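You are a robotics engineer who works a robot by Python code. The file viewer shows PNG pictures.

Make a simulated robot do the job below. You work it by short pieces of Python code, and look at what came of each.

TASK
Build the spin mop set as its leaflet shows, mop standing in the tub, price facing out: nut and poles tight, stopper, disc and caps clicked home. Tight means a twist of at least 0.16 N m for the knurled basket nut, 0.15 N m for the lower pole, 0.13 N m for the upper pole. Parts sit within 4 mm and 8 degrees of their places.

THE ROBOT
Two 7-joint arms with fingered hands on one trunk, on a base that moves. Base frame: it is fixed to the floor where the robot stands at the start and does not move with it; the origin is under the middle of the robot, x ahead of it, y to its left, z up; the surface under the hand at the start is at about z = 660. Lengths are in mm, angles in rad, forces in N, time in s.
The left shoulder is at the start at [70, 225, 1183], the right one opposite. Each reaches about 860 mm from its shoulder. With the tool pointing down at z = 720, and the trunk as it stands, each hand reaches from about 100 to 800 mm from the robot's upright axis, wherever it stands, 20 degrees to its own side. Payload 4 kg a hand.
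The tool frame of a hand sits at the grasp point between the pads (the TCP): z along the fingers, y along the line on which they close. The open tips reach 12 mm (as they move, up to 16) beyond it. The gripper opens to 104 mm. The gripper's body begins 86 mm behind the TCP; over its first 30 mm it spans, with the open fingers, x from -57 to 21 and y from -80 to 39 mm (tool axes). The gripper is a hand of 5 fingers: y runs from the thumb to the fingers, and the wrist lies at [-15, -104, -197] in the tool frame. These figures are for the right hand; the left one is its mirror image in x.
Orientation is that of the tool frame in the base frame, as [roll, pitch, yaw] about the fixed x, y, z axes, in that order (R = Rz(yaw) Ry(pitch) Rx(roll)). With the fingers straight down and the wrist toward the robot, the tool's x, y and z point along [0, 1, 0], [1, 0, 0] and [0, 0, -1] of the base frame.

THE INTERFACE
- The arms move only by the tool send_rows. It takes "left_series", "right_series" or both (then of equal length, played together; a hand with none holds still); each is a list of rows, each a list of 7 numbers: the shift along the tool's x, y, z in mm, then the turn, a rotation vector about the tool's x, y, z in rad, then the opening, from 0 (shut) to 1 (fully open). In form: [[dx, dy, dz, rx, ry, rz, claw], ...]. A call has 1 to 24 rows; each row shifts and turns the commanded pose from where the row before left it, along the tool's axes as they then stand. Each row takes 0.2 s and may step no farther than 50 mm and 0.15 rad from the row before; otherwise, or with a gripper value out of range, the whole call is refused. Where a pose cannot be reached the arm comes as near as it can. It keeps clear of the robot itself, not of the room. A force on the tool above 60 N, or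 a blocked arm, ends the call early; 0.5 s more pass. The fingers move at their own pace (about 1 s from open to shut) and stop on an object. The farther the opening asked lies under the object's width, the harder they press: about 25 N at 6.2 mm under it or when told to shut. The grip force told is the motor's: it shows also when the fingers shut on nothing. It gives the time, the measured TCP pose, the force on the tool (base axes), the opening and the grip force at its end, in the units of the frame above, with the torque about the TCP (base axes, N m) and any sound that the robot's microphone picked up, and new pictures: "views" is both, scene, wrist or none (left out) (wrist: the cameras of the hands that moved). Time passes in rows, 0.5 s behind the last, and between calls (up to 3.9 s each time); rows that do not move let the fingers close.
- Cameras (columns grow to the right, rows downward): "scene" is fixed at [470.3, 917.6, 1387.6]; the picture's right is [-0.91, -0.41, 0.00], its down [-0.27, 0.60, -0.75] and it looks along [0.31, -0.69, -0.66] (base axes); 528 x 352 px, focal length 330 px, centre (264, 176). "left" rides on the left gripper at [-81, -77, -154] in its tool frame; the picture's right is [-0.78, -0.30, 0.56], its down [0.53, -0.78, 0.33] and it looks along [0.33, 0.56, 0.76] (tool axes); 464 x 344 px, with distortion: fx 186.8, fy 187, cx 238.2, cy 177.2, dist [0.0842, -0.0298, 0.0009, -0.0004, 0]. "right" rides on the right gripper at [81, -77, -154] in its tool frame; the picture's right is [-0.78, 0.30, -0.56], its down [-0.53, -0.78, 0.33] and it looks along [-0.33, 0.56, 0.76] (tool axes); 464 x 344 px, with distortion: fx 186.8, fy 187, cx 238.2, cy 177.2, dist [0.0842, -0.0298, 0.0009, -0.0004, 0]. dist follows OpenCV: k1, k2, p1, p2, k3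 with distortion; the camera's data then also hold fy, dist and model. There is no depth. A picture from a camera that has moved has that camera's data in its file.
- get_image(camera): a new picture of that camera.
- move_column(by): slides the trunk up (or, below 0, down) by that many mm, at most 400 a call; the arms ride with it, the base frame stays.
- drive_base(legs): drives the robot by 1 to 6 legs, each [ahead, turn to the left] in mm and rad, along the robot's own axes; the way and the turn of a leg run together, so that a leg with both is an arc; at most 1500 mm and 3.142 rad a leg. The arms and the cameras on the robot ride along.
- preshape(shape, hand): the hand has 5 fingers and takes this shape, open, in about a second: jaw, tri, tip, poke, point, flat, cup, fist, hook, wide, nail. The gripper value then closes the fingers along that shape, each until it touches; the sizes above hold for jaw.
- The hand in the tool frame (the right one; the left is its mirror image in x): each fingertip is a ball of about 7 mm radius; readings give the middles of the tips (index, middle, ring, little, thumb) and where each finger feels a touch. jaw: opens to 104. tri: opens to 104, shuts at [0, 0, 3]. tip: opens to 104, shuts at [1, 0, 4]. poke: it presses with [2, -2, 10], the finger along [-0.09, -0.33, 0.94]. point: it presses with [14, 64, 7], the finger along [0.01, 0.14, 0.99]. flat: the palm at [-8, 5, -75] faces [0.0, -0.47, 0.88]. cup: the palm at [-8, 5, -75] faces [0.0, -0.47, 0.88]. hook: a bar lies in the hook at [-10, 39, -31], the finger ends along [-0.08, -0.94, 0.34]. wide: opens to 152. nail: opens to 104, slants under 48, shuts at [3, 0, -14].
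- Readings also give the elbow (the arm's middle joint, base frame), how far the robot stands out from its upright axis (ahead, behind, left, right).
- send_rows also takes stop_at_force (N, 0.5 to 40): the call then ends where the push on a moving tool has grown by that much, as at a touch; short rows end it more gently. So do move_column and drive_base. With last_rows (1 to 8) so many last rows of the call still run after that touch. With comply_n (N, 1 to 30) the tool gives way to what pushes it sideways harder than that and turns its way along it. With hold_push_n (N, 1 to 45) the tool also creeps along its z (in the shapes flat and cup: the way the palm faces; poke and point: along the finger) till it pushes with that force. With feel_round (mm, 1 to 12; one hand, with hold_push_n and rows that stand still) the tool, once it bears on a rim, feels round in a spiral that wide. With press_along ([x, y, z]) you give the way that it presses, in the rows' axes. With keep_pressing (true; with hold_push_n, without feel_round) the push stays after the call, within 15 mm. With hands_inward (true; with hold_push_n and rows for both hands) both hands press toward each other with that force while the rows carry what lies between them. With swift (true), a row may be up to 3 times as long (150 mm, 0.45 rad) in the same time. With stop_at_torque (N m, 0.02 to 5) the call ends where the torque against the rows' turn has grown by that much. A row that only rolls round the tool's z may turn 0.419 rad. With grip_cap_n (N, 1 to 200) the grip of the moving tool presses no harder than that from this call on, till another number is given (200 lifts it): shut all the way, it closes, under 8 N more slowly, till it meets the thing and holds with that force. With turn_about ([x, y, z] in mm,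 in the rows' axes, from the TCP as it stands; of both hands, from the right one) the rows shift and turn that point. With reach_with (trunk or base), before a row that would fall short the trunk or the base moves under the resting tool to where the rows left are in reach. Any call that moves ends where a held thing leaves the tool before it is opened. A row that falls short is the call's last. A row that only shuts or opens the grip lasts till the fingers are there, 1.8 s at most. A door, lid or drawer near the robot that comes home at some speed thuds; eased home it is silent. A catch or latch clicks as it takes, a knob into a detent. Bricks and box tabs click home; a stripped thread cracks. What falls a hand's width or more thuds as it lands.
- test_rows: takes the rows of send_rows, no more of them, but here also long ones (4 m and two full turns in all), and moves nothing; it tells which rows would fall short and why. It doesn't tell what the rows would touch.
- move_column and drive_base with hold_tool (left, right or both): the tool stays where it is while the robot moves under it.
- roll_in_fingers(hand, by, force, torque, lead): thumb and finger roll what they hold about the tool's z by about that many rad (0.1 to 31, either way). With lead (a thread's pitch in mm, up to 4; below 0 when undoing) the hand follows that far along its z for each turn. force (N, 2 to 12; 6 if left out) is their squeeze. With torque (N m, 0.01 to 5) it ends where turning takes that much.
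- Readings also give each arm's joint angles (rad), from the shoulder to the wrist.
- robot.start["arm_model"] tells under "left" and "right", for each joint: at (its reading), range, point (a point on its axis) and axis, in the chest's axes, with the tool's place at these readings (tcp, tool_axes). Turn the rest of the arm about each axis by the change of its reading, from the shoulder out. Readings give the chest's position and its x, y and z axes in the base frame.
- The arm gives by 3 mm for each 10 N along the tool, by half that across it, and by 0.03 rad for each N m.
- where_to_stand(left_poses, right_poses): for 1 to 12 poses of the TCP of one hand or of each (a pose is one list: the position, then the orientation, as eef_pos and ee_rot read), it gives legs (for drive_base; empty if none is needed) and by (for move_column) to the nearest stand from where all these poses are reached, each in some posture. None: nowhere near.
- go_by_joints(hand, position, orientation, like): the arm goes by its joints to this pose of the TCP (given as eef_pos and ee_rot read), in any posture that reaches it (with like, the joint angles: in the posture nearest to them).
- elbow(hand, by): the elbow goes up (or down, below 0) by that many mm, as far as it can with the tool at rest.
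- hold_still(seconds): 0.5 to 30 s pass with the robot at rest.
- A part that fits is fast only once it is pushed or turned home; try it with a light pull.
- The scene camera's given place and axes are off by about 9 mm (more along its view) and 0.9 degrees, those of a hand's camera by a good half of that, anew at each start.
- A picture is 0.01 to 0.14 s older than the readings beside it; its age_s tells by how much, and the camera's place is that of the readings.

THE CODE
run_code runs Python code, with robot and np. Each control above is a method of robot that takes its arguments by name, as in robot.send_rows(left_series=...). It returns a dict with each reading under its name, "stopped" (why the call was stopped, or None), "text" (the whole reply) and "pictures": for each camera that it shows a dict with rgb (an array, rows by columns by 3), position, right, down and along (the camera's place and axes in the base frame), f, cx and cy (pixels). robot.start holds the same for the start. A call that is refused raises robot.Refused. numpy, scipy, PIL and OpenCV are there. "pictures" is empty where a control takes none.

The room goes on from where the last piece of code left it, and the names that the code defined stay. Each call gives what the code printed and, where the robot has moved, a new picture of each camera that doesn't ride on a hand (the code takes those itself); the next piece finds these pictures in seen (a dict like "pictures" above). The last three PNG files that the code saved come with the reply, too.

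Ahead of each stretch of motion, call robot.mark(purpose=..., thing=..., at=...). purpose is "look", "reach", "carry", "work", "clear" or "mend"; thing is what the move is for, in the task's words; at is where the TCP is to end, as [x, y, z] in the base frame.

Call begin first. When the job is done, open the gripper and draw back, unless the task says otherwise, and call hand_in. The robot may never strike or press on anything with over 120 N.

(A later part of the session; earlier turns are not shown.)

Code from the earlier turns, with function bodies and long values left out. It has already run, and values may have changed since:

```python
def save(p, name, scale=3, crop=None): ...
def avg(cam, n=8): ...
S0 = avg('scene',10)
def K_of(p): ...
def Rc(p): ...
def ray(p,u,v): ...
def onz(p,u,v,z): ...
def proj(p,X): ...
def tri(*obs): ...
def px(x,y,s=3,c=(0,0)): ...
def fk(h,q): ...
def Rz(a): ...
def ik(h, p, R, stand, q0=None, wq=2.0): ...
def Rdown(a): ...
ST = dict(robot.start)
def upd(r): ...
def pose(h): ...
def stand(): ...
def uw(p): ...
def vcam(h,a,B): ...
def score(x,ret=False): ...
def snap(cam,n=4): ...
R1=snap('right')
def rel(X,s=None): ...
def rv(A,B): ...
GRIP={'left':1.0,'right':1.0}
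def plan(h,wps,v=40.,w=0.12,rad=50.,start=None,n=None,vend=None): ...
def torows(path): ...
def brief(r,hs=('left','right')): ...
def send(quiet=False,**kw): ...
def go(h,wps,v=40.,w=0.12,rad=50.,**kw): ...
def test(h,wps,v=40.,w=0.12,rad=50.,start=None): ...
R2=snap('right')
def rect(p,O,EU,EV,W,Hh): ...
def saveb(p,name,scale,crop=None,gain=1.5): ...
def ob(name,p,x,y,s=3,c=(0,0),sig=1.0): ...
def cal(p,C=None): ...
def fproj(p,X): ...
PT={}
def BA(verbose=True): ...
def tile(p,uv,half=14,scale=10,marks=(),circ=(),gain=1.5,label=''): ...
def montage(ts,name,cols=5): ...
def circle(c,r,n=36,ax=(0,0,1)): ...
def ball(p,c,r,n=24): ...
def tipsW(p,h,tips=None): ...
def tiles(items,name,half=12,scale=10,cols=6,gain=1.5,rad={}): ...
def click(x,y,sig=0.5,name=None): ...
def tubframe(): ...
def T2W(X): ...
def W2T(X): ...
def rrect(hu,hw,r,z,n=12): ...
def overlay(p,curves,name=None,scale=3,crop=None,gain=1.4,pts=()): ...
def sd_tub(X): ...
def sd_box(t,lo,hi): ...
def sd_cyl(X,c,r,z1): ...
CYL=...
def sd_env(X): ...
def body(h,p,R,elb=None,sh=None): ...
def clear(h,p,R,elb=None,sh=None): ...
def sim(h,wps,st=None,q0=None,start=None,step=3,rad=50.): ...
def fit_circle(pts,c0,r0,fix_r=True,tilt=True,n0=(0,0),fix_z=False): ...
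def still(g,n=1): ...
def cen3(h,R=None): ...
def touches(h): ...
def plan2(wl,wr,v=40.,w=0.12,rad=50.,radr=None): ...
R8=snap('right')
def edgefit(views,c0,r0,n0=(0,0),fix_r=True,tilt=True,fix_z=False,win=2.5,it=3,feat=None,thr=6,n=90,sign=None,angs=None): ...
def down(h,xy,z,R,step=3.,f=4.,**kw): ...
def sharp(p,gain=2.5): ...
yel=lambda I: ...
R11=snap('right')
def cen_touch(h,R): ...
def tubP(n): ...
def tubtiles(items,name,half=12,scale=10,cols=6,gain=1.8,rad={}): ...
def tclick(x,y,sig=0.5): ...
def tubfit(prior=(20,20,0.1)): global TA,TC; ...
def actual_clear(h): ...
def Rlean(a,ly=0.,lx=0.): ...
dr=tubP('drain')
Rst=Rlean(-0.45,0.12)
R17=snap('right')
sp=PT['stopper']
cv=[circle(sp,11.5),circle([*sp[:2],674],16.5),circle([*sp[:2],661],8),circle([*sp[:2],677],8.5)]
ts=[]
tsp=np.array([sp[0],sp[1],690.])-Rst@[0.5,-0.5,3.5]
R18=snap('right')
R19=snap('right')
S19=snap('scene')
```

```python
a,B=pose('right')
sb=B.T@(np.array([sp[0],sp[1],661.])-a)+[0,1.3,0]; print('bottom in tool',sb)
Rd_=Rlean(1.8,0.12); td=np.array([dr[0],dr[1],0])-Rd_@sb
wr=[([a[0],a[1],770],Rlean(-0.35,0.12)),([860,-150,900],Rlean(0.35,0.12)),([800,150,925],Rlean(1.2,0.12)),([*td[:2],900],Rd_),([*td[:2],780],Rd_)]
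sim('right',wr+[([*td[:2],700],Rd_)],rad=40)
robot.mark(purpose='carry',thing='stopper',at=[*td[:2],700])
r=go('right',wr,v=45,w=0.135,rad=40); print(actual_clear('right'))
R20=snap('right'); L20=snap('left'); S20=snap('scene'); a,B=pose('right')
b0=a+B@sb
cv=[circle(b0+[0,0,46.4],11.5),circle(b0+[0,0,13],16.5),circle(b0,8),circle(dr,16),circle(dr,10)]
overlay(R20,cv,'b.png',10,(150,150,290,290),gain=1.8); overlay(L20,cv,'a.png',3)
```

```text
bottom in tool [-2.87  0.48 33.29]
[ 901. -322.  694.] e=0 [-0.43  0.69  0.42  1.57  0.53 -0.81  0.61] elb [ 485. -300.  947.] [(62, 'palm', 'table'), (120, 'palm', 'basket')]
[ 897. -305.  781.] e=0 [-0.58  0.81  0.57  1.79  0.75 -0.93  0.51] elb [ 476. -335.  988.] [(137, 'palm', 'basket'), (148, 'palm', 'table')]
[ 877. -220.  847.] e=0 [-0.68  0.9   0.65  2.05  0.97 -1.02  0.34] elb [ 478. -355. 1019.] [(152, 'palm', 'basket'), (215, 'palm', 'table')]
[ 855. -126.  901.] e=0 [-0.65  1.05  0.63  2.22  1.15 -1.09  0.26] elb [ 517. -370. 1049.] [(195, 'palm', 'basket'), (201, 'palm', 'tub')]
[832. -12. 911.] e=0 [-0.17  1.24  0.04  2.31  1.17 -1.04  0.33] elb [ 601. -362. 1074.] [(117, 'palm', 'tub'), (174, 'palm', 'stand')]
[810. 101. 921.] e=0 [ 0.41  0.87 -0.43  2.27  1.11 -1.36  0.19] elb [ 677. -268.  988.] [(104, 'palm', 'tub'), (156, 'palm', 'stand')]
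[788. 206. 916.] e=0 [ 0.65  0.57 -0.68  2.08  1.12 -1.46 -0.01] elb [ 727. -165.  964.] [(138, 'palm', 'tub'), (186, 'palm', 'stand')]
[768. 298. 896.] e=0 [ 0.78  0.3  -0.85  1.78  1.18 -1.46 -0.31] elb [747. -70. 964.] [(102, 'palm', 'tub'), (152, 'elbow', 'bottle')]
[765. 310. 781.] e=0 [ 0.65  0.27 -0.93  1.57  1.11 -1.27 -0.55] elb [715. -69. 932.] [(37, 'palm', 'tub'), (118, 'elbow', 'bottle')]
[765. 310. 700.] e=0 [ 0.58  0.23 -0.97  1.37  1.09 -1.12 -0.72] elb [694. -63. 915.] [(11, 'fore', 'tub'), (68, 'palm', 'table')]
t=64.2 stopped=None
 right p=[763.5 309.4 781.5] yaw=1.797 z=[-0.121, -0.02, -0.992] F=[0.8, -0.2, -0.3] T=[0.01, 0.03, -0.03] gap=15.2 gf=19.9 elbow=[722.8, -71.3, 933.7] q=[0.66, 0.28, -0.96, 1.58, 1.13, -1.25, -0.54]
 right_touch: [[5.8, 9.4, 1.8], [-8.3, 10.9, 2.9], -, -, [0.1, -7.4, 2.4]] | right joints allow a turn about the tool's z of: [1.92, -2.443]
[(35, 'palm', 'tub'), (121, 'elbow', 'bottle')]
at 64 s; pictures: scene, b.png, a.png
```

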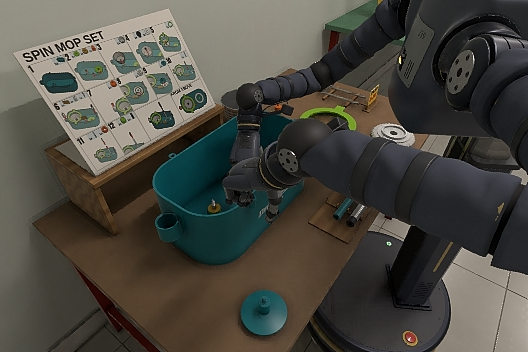

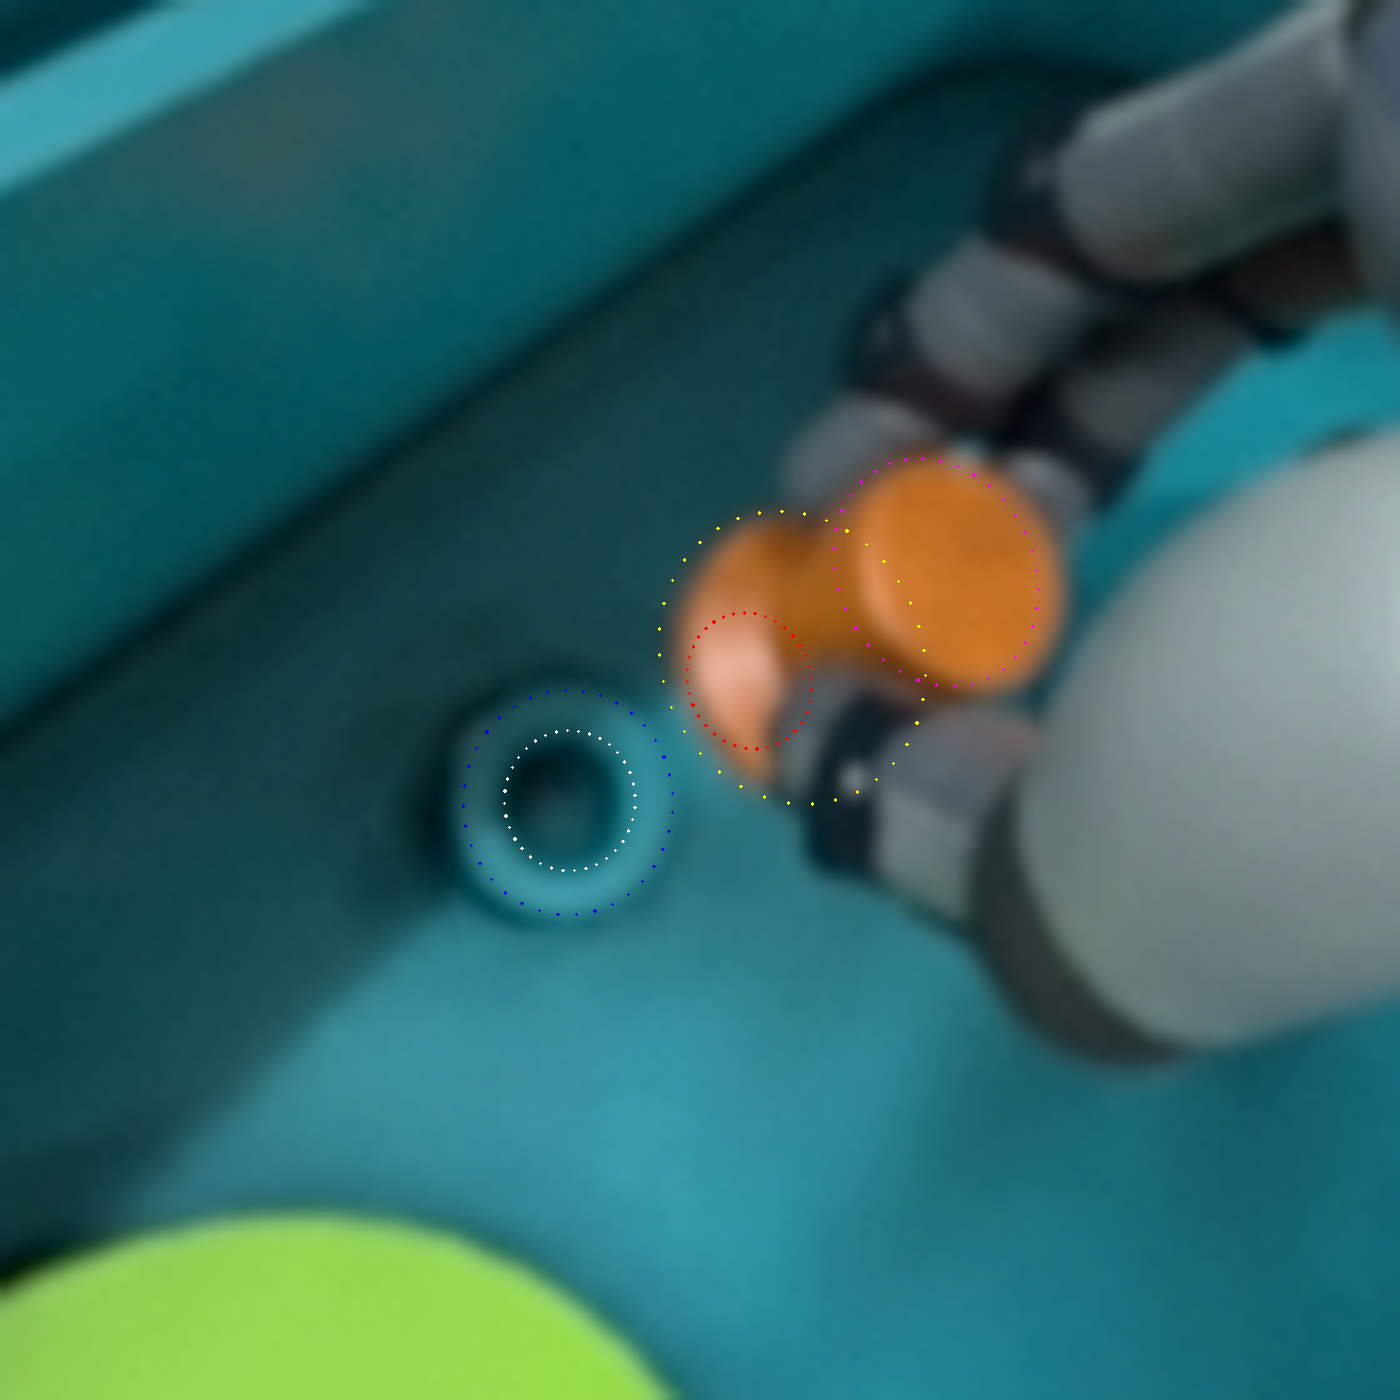

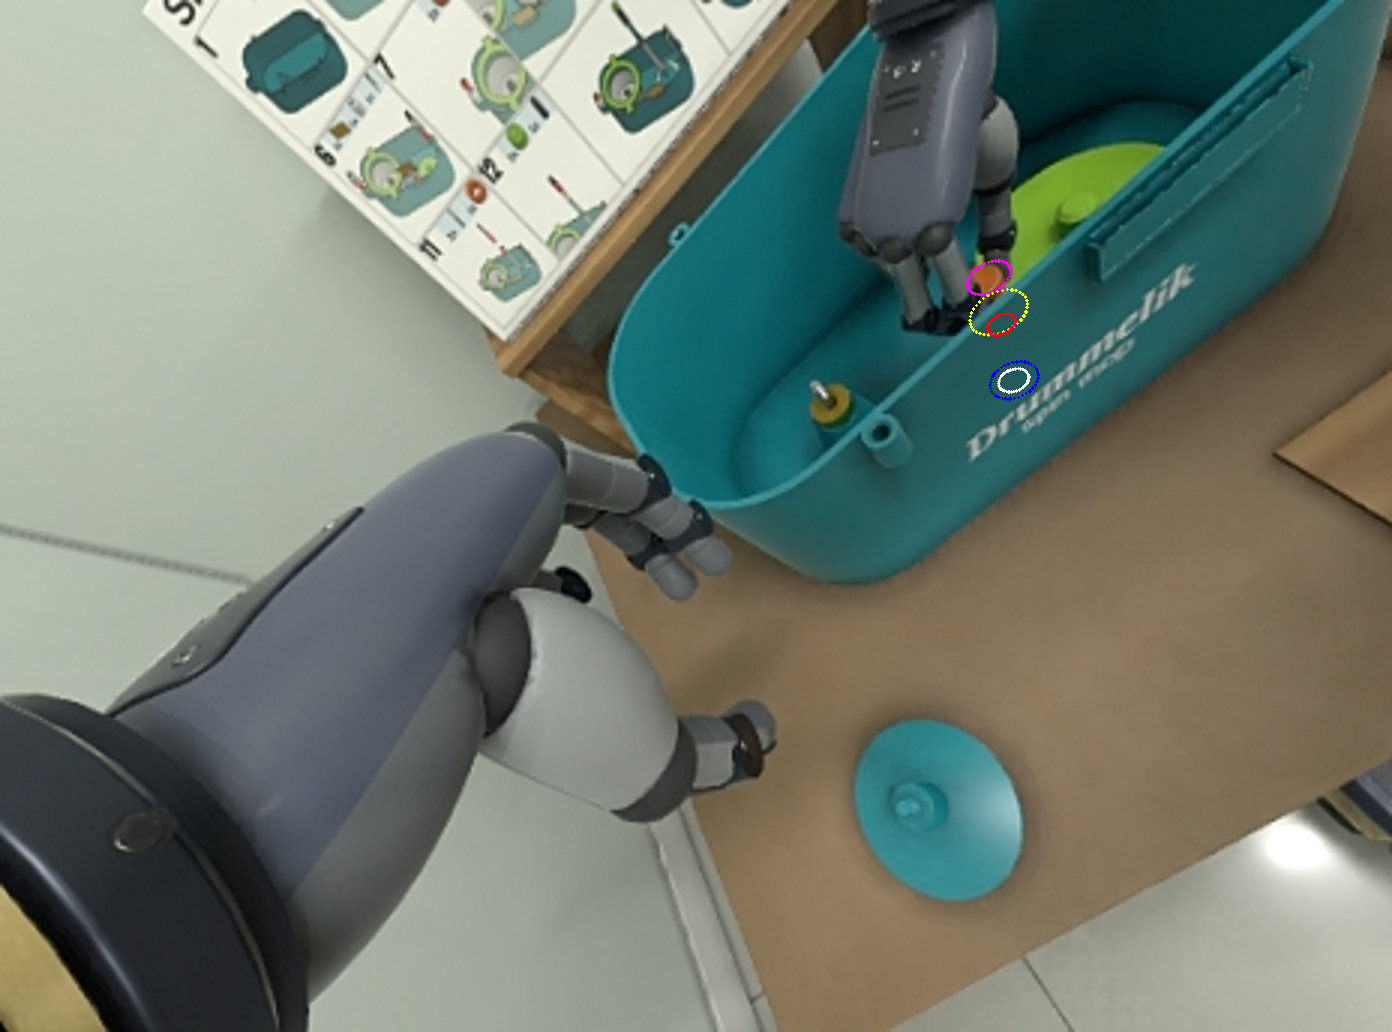

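```python
c2=edgefit([R20],dr,16.1,tilt=False,fix_z=True,thr=4); print(c2,dr)
sb=np.array([-5.0,1.5,33.2]); dr2=(c2[0]+dr)/2; td=np.array([dr2[0],dr2[1],0])-Rd_@sb
r=upd(robot.elbow(hand='right',by=45)); brief(r,('right',))
r=go('right',[([*td[:2],745],Rd_),([*td[:2],717],Rd_)],v=22,rad=5); print(td,actual_clear('right'))
R21=snap('right'); a,B=pose('right'); b0=a+B@sb
cv=[circle(b0+[0,0,46.4],11.5),circle(b0+[0,0,13],16.5),circle(b0,8),circle(dr2,16),circle(dr2,10)]
overlay(R21,cv,'b.png',12,(180,160,290,270),gain=1.8)
```

```text
(array([763.35, 309.92, 677.28]), array([0., 0., 1.]), 16.1, np.float64(0.5176576495473956), [78]) [764.26 310.36 677.28]
t=65.3 stopped=None
 right p=[765.6 309.7 782.5] yaw=1.799 z=[-0.121, -0.022, -0.992] F=[0.2, 0.2, 0.1] T=[0.02, -0.03, 0.0] gap=15.2 gf=19.9 elbow=[759.1, -87.5, 972.4] q=[0.84, 0.37, -1.22, 1.58, 1.28, -1.06, -0.45]
 right_touch: [[6.6, 10.3, 2.1], [-7.5, 10.1, 3.0], -, -, [0.2, -8.5, 2.6]]
t=66.8 stopped=None
 right p=[763.  307.7 717.4] yaw=1.800 z=[-0.118, -0.029, -0.993] F=[0.2, 0.4, -0.1] T=[-0.01, -0.02, 0.01] gap=14.6 gf=20.1 elbow=[737.3, -80.0, 955.8] q=[0.76, 0.33, -1.24, 1.44, 1.26, -0.97, -0.58]
 right_touch: [[5.2, 9.8, 1.2], [-7.0, 9.5, 2.6], -, -, [0.1, -8.4, 1.3]] | right joints allow a turn about the tool's z of: [2.094, -1.571]
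[763.19 308.45  33.56] [(30, 'cam', 'tub'), (85, 'palm', 'table')]
at 67 s; pictures: scene, b.png
```

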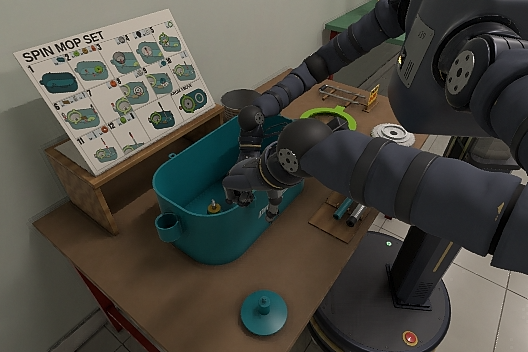

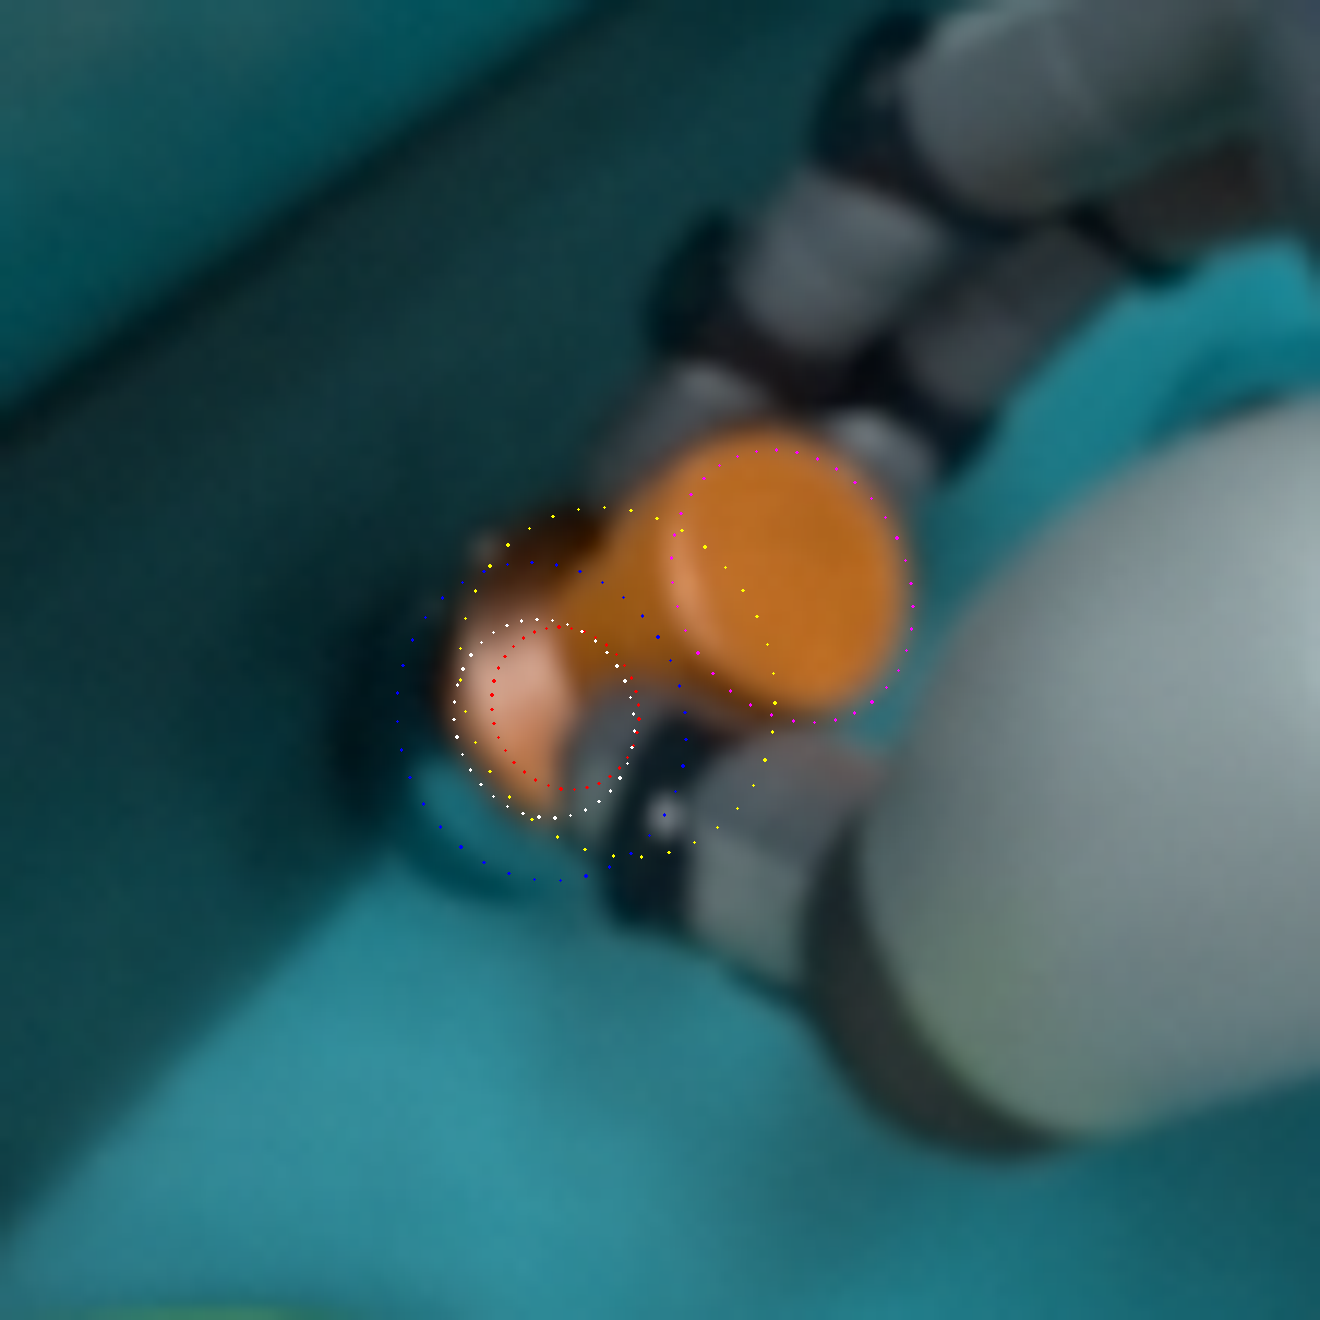

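```python
td2=td+Rd_@[-0.7,0,0]
r=down('right',td2,694,Rd_,step=2.5,f=4)
R22=snap('right'); a,B=pose('right'); b0=a+B@sb; print(b0)
cv=[circle(b0+[0,0,46.4],11.5),circle(b0+[0,0,13],16.5),circle(b0,8),circle(dr2,16),circle(dr2,10)]
overlay(R22,cv,'b.png',12,(180,160,290,270),gain=1.8)
```

```text
t=69.0 stopped=stopped in row 8 (right hand): the force on the tool changed by as much as was asked; the commanded pose now lies on the row's line, as far along as the tool got
 right p=[764.6 309.4 701.9] yaw=1.798 z=[-0.118, -0.029, -0.993] F=[0.4, -1.1, -0.6] T=[0.09, 0.01, 0.01] gap=14.4 gf=19.9 elbow=[736.2, -74.8, 949.9] q=[0.74, 0.31, -1.24, 1.38, 1.27, -0.94, -0.62]
 right_touch: [[6.4, 9.2, 2.8], [-6.3, 10.4, 5.6], -, -, [0.7, -8.7, 1.4]] | right joints allow a turn about the tool's z of: [2.094, -1.396] | heard: snap | stopped in row 8 (right hand): the force on the tool changed by as much as was asked; the commanded pose now lies on the row's line, as far along as the tool got
[765.17 311.02 668.34]
at 69 s; pictures: scene, b.png
```

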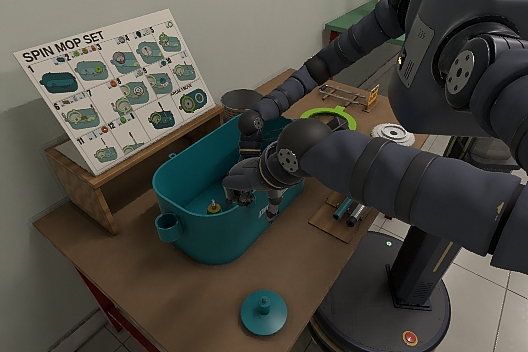

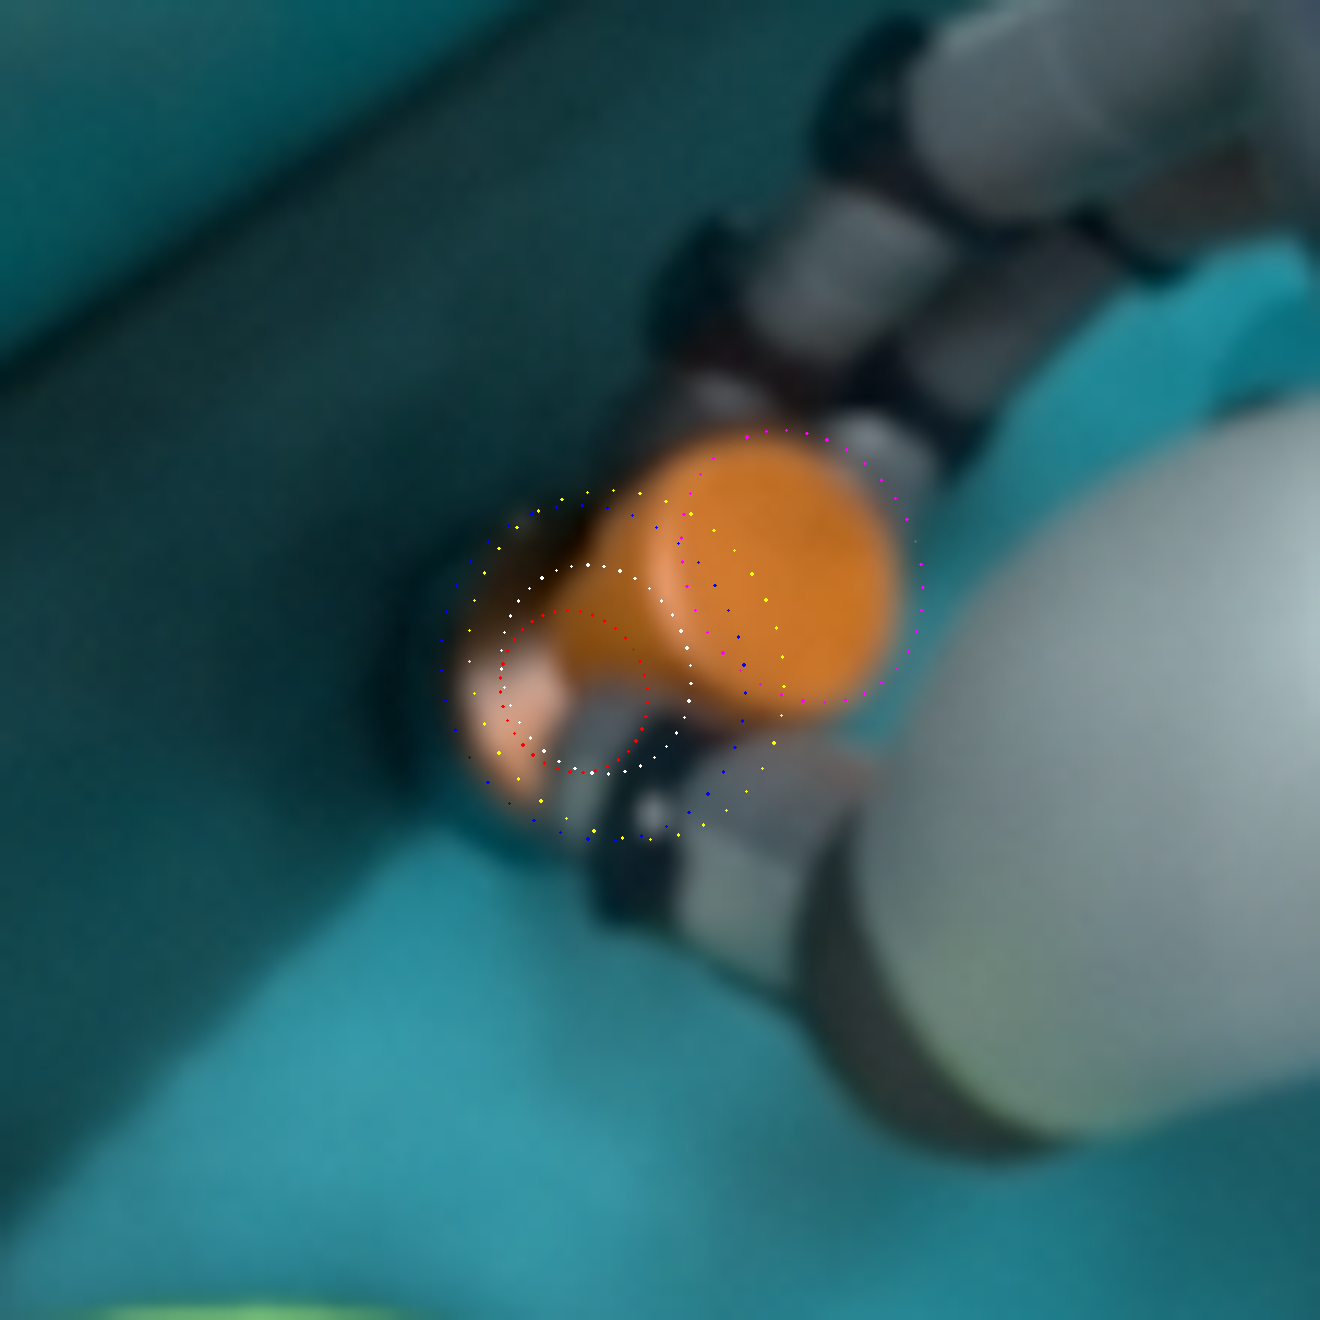

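```python
def wrow(h,d,g=None,rot=(0,0,0)):
    _,B=pose(h); return [*map(float,B.T@np.array(d,float)),*map(float,B.T@np.array(rot,float)),GRIP[h] if g is None else g]
robot.mark(purpose='work',thing='stopper',at=list(pose('right')[0]))
r=send(right=[wrow('right',[0,0,0.8])]*2+still(0.0,2))
bh=PT['bhole']
print(edgefit([R17,R2,R11],bh,19,fix_r=False,tilt=False,thr=5))
print(edgefit([R17,R2,R8,R11,S0],[*bh[:2],748],88,fix_r=False,tilt=False,thr=8,win=2))
cv=[circle(bh,19.5),circle([*bh[:2],665],19.5),circle([*bh[:2],665],65,60),circle(bh,5.5)]
overlay(R17,cv,'a.png',10,(0,40,150,160),gain=1.3)
```

```text
t=70.0 stopped=None
 right p=[764.6 309.3 702.2] yaw=1.798 z=[-0.118, -0.029, -0.993] F=[2.2, -2.3, -4.0] T=[0.03, 0.01, 0.03] gap=14.5 gf=19.7 elbow=[736.2, -74.8, 949.9] q=[0.74, 0.32, -1.24, 1.39, 1.27, -0.95, -0.62]
 right_touch: [[5.1, 9.3, 2.9], [-6.0, 9.4, 4.6], -, -, [1.2, -9.2, 2.4]] | right joints allow a turn about the tool's z of: [2.094, -1.396]
(array([1046.95, -146.55,  672.99]), array([0., 0., 1.]), np.float64(16.29851367663978), np.float64(1.7176180753321115), [86, 53, 56])
(array([1046.23, -145.13,  744.93]), array([0., 0., 1.]), np.float64(87.11056523919882), np.float64(1.3222654042633486), [23, 40, 47, 43, 70])
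at 70 s; pictures: scene, a.png
```

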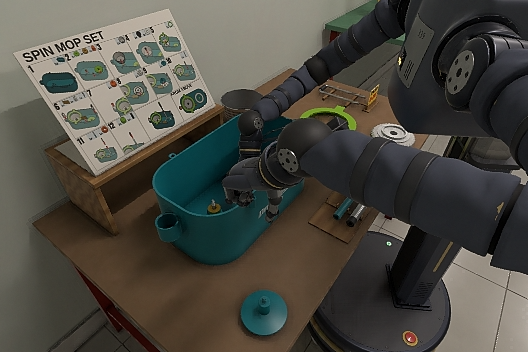

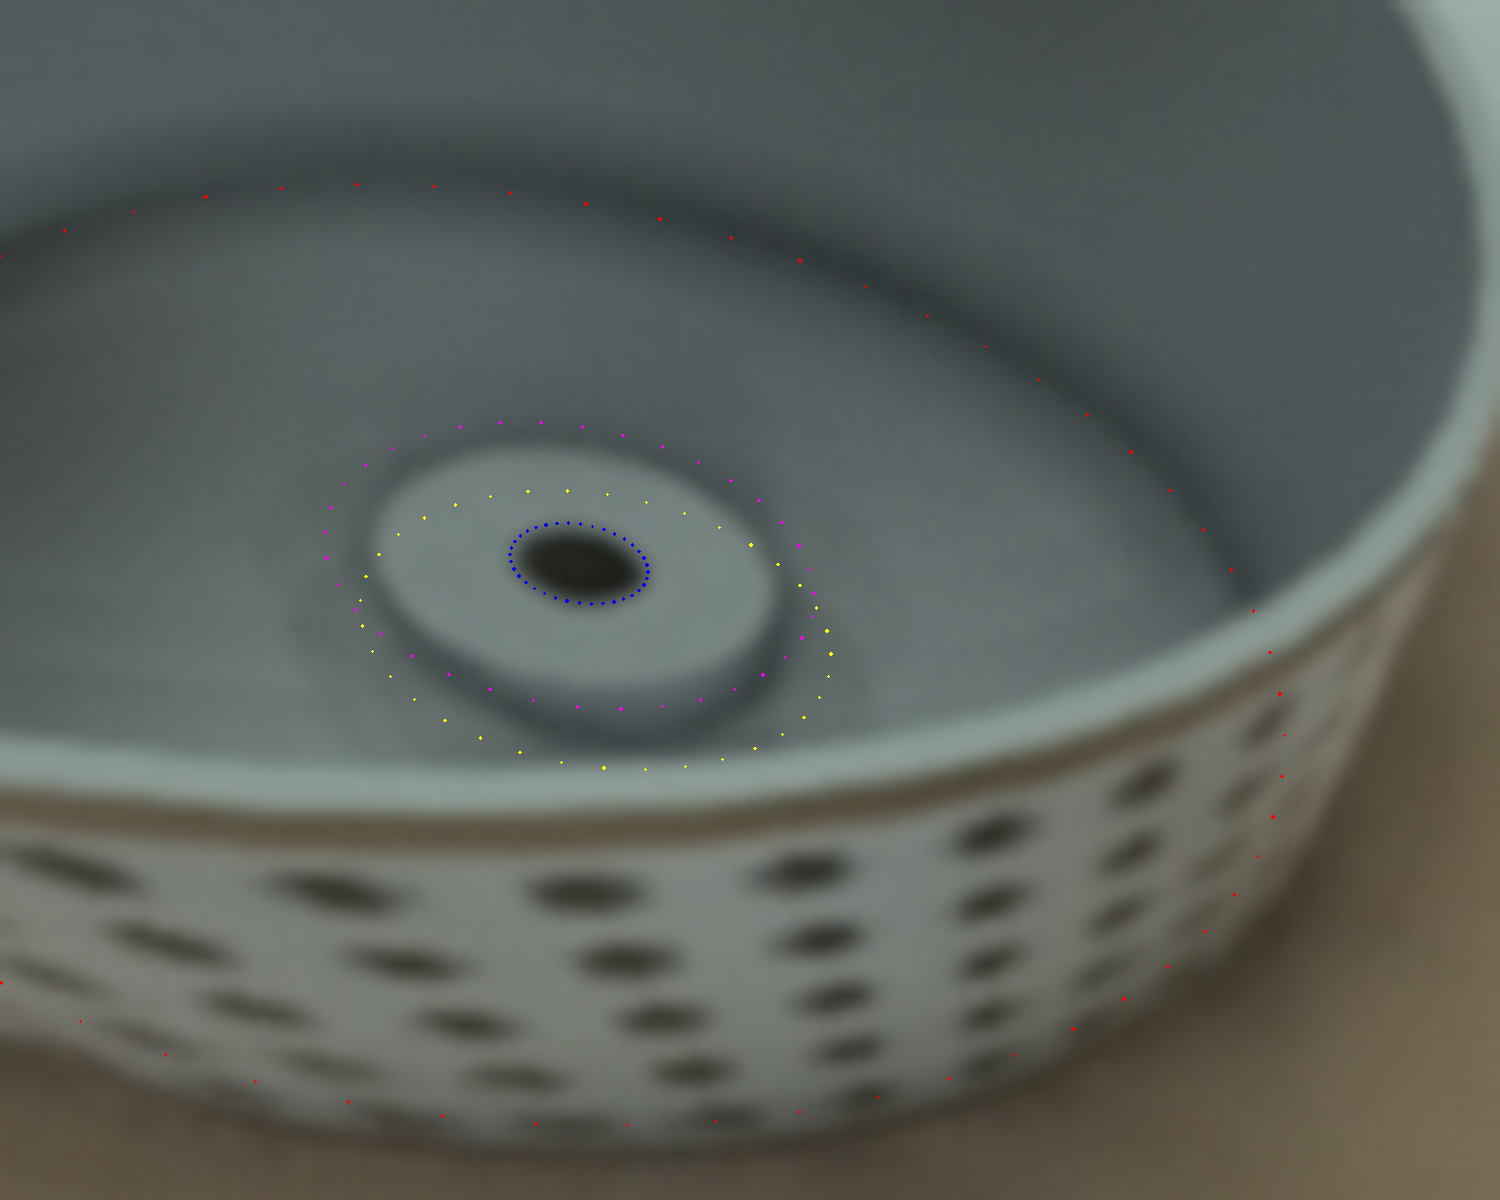

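```python
robot.mark(purpose='clear',thing='stopper',at=[765,305,900])
r=send(right=[wrow('right',[-0.4,0.4,-1.2]),wrow('right',[0,0,0],0.36)],quiet=True,grip_cap_n=200)
a,B=pose('right'); bh=np.array([1046.4,-146.3,674.5]); Rk=Rdown(0.1)
wr=[([a[0],a[1],790],None,0.38),([a[0]+8,a[1]-10,905],Rlean(1.65,0.1),0.4),([870,80,915],Rdown(0.8),0.44),([1000,-110,860],Rdown(0.25),0.44),([bh[0],bh[1],800],Rk,0.44),([bh[0],bh[1],715],Rk,0.44)]
del CYL['basket']
sim('right',wr,rad=40,step=4)
robot.mark(purpose='reach',thing='basket',at=[bh[0],bh[1],677])
r=go('right',wr,v=46,w=0.135,rad=40)
R23=snap('right'); L23=snap('left')
cv=[circle(bh,16.2),circle([*bh[:2],665],16.2),circle([*bh[:2],746],87,90),circle(bh,5.2),tipsW(R23,'right',ST['right_fingertips'])]
overlay(R23,cv,'a.png',3,gain=1.3); overlay(R23,cv,'b.png',12,(170,160,290,280),gain=1.5)
```

```text
[764. 310. 704.] e=0 [ 0.75  0.32 -1.24  1.39  1.27 -0.95 -0.62] elb [735. -75. 950.] [(20, 'cam', 'tub'), (71, 'palm', 'table')]
[767. 306. 833.] e=0 [ 0.89  0.4  -1.17  1.7   1.26 -1.14 -0.3 ] elb [768. -94. 992.] [(55, 'palm', 'tub'), (190, 'elbow', 'bottle')]
[805. 226. 908.] e=0 [ 0.92  0.67 -1.03  2.03  1.13 -1.22  0.14] elb [ 768. -177. 1025.] [(127, 'palm', 'tub'), (175, 'palm', 'stand')]
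[858. 106. 914.] e=0 [ 0.79  1.02 -0.9   2.19  0.97 -1.18  0.47] elb [ 720. -279. 1058.] [(97, 'palm', 'tub'), (119, 'palm', 'leaf')]
[938. -20. 886.] e=0 [ 0.65  1.27 -0.84  2.04  0.93 -0.98  0.61] elb [ 673. -335. 1100.] [(121, 'palm', 'leaf'), (123, 'palm', 'stand')]
[1025. -130.  828.] e=0 [ 0.6   1.24 -0.84  1.65  0.89 -0.84  0.67] elb [ 672. -332. 1088.] [(103, 'palm', 'wall'), (178, 'cam', 'tub')]
[1046. -146.  715.] e=0 [ 0.53  1.04 -0.89  1.31  0.76 -0.64  0.67] elb [ 685. -295. 1031.] [(80, 'palm', 'wall'), (85, 'palm', 'table')]
t=76.3 stopped=None
 right p=[1047.  -144.5  712.1] yaw=0.101 z=[0.002, 0.005, -1.0] F=[-0.1, -0.5, -0.4] T=[0.02, 0.01, -0.02] gap=44.4 gf=0.0 elbow=[683.9, -292.2, 1025.8] q=[0.52, 1.02, -0.87, 1.3, 0.76, -0.63, 0.65]
 right joints allow a turn about the tool's z of: [2.094, -0.175]
at 76 s; pictures: scene, a.png, b.png
```

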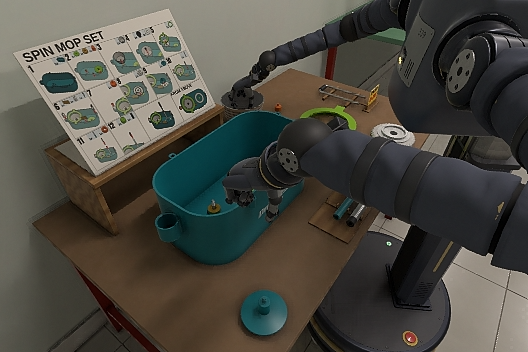

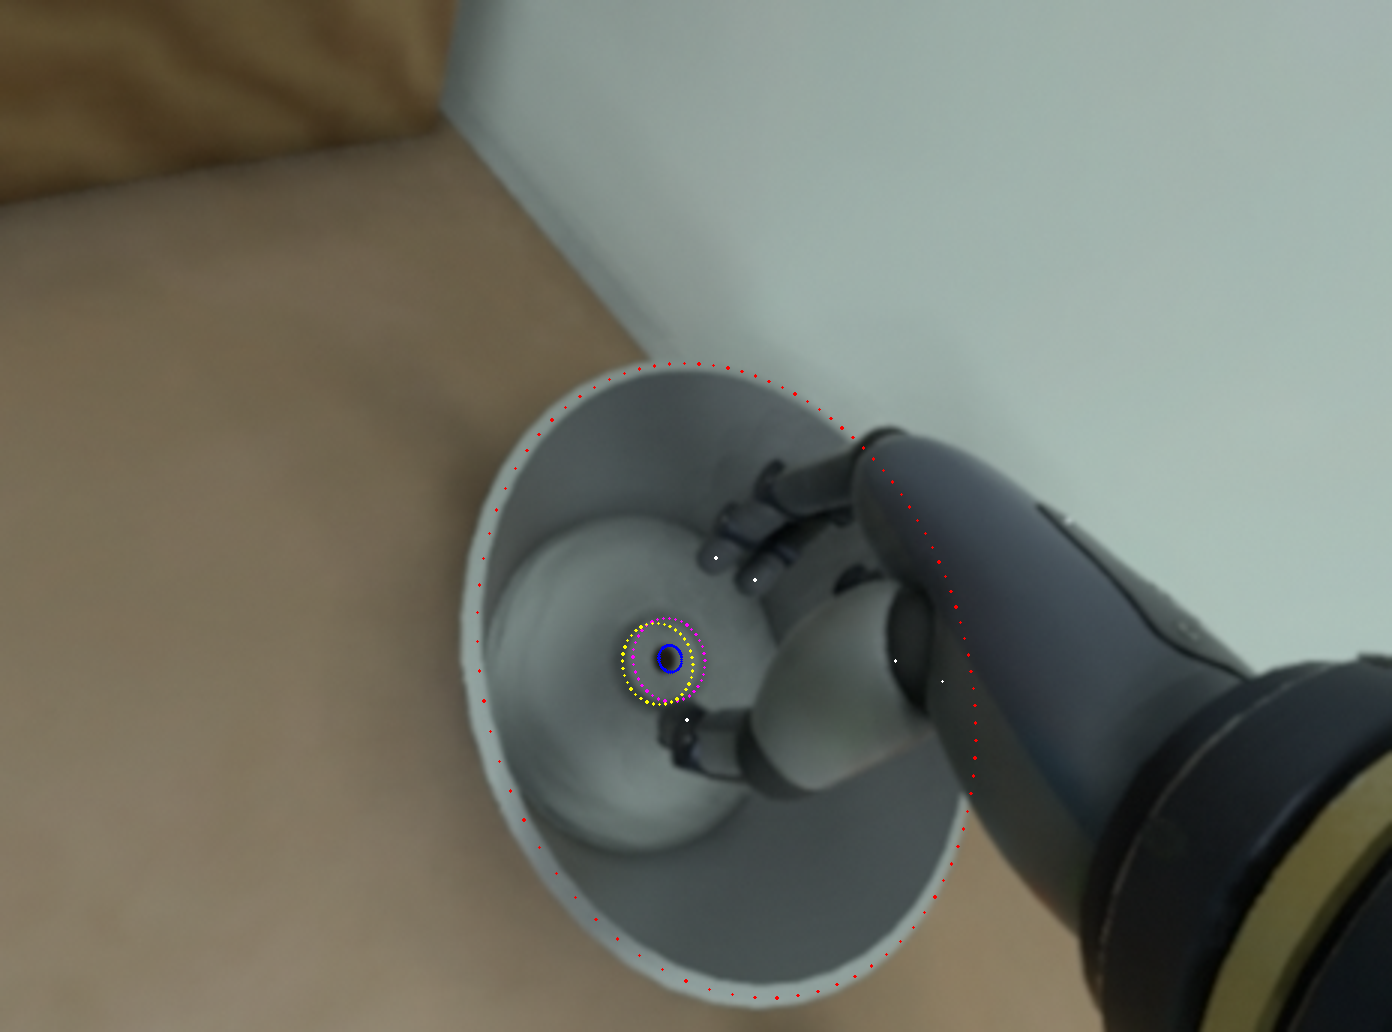

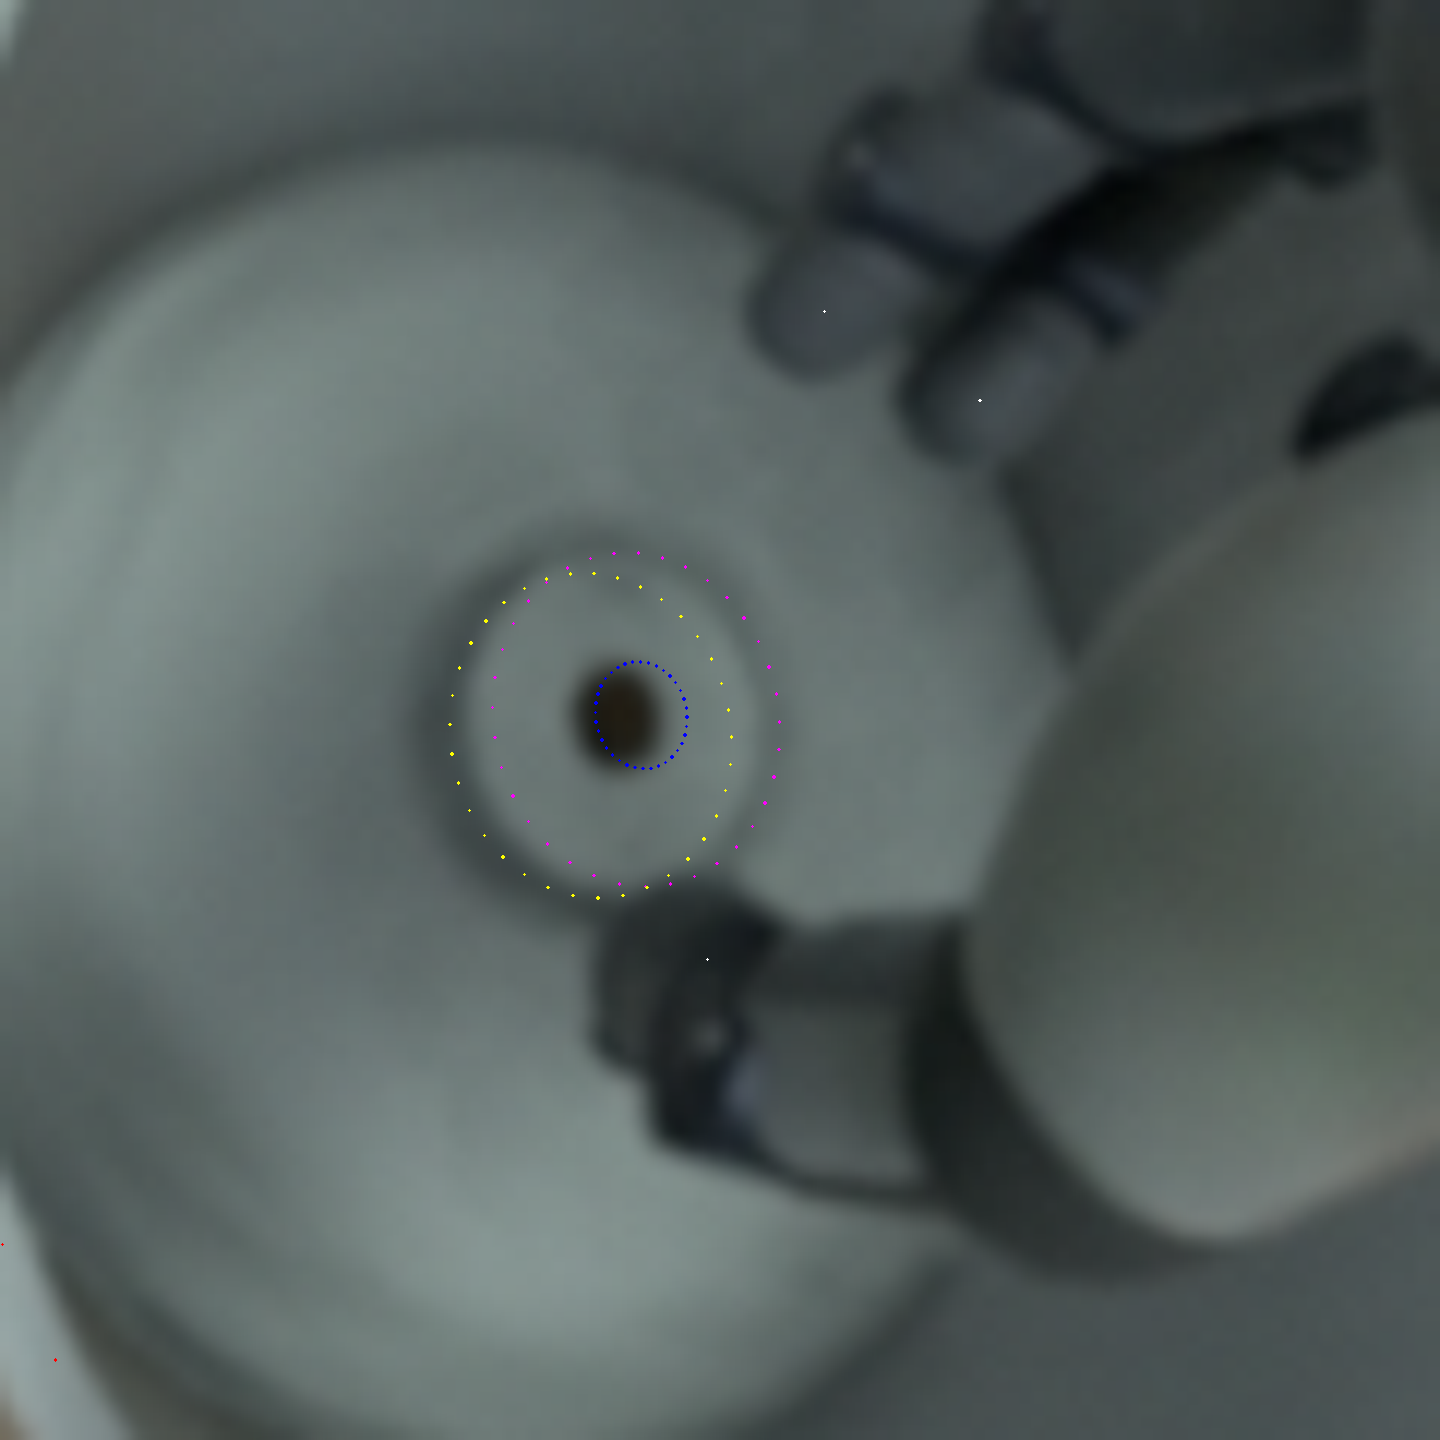

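```python
ob('bhole',R23,617,718,12,(170,160),0.6); BA(['bhole'])
bh=onz(cal(R23),*px(617,718,12,(170,160)),674.5); print(bh)
tb=bh-Rk@[0.5,-0.6,0]
r=go('right',[([tb[0],tb[1],686],Rk,0.44)],v=15)
r=down('right',tb,670,Rk,step=2.5,f=3)
R24=snap('right'); cv=[circle(bh,16.2),circle([*bh[:2],665],16.2),circle(bh,5.2),tipsW(R24,'right',ST['right_fingertips'])]
overlay(R24,cv,'b.png',10,(170,160,290,280),gain=1.8)
```

```text
scene [ 3.38 -2.13  3.77 -1.27  1.91  8.66] +- [2.93 3.56 2.48 3.77 3.18 2.96]
left [ -0.7   -0.48   1.05   3.81  -8.86 -13.67] +- [0.76 1.04 0.95 2.38 2.07 1.69]
right [-0.25 -1.42 -9.22  0.06  0.32 -4.67] +- [0.79 0.77 1.19 1.76 2.13 1.36]
bhole [1046.5 -146.   671.8] +- [1.4 1.  2.4] {35: 1.5, 8: 1.0, 46: 0.7}
known [(1, [-0.4, -2.0]), (1, [0.2, -2.3]), (1, [-0.2, -2.2]), (2, [0.1, 0.7]), (2, [-0.5, 0.1]), (2, [0.0, 0.7]), (26, [-1.2, -1.0]), (26, [0.0, -1.0])]
[1044.66 -144.25  674.5 ]
t=77.4 stopped=None
 right p=[1047.5 -145.7  686. ] yaw=0.101 z=[0.002, 0.005, -1.0] F=[0.9, -0.3, -0.3] T=[-0.02, 0.02, -0.03] gap=44.4 gf=0.1 elbow=[681.6, -286.2, 1013.2] q=[0.5, 0.97, -0.87, 1.23, 0.74, -0.58, 0.64]
 right joints allow a turn about the tool's z of: [1.92, -0.175]
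t=79.3 stopped=stopped in row 7 (right hand): the force on the tool changed by as much as was asked; the commanded pose now lies on the row's line, as far along as the tool got
 right p=[1044.2 -144.4  675.5] yaw=0.100 z=[0.0, -0.008, -1.0] F=[-0.3, 0.1, -0.6] T=[-0.03, 0.0, -0.02] gap=46.0 gf=0.1 elbow=[682.8, -273.8, 1012.4] q=[0.5, 0.95, -0.87, 1.21, 0.71, -0.58, 0.65]
 right joints allow a turn about the tool's z of: [1.92, -0.175] | stopped in row 7 (right hand): the force on the tool changed by as much as was asked; the commanded pose now lies on the row's line, as far along as the tool got
at 79 s; pictures: scene, b.png
```

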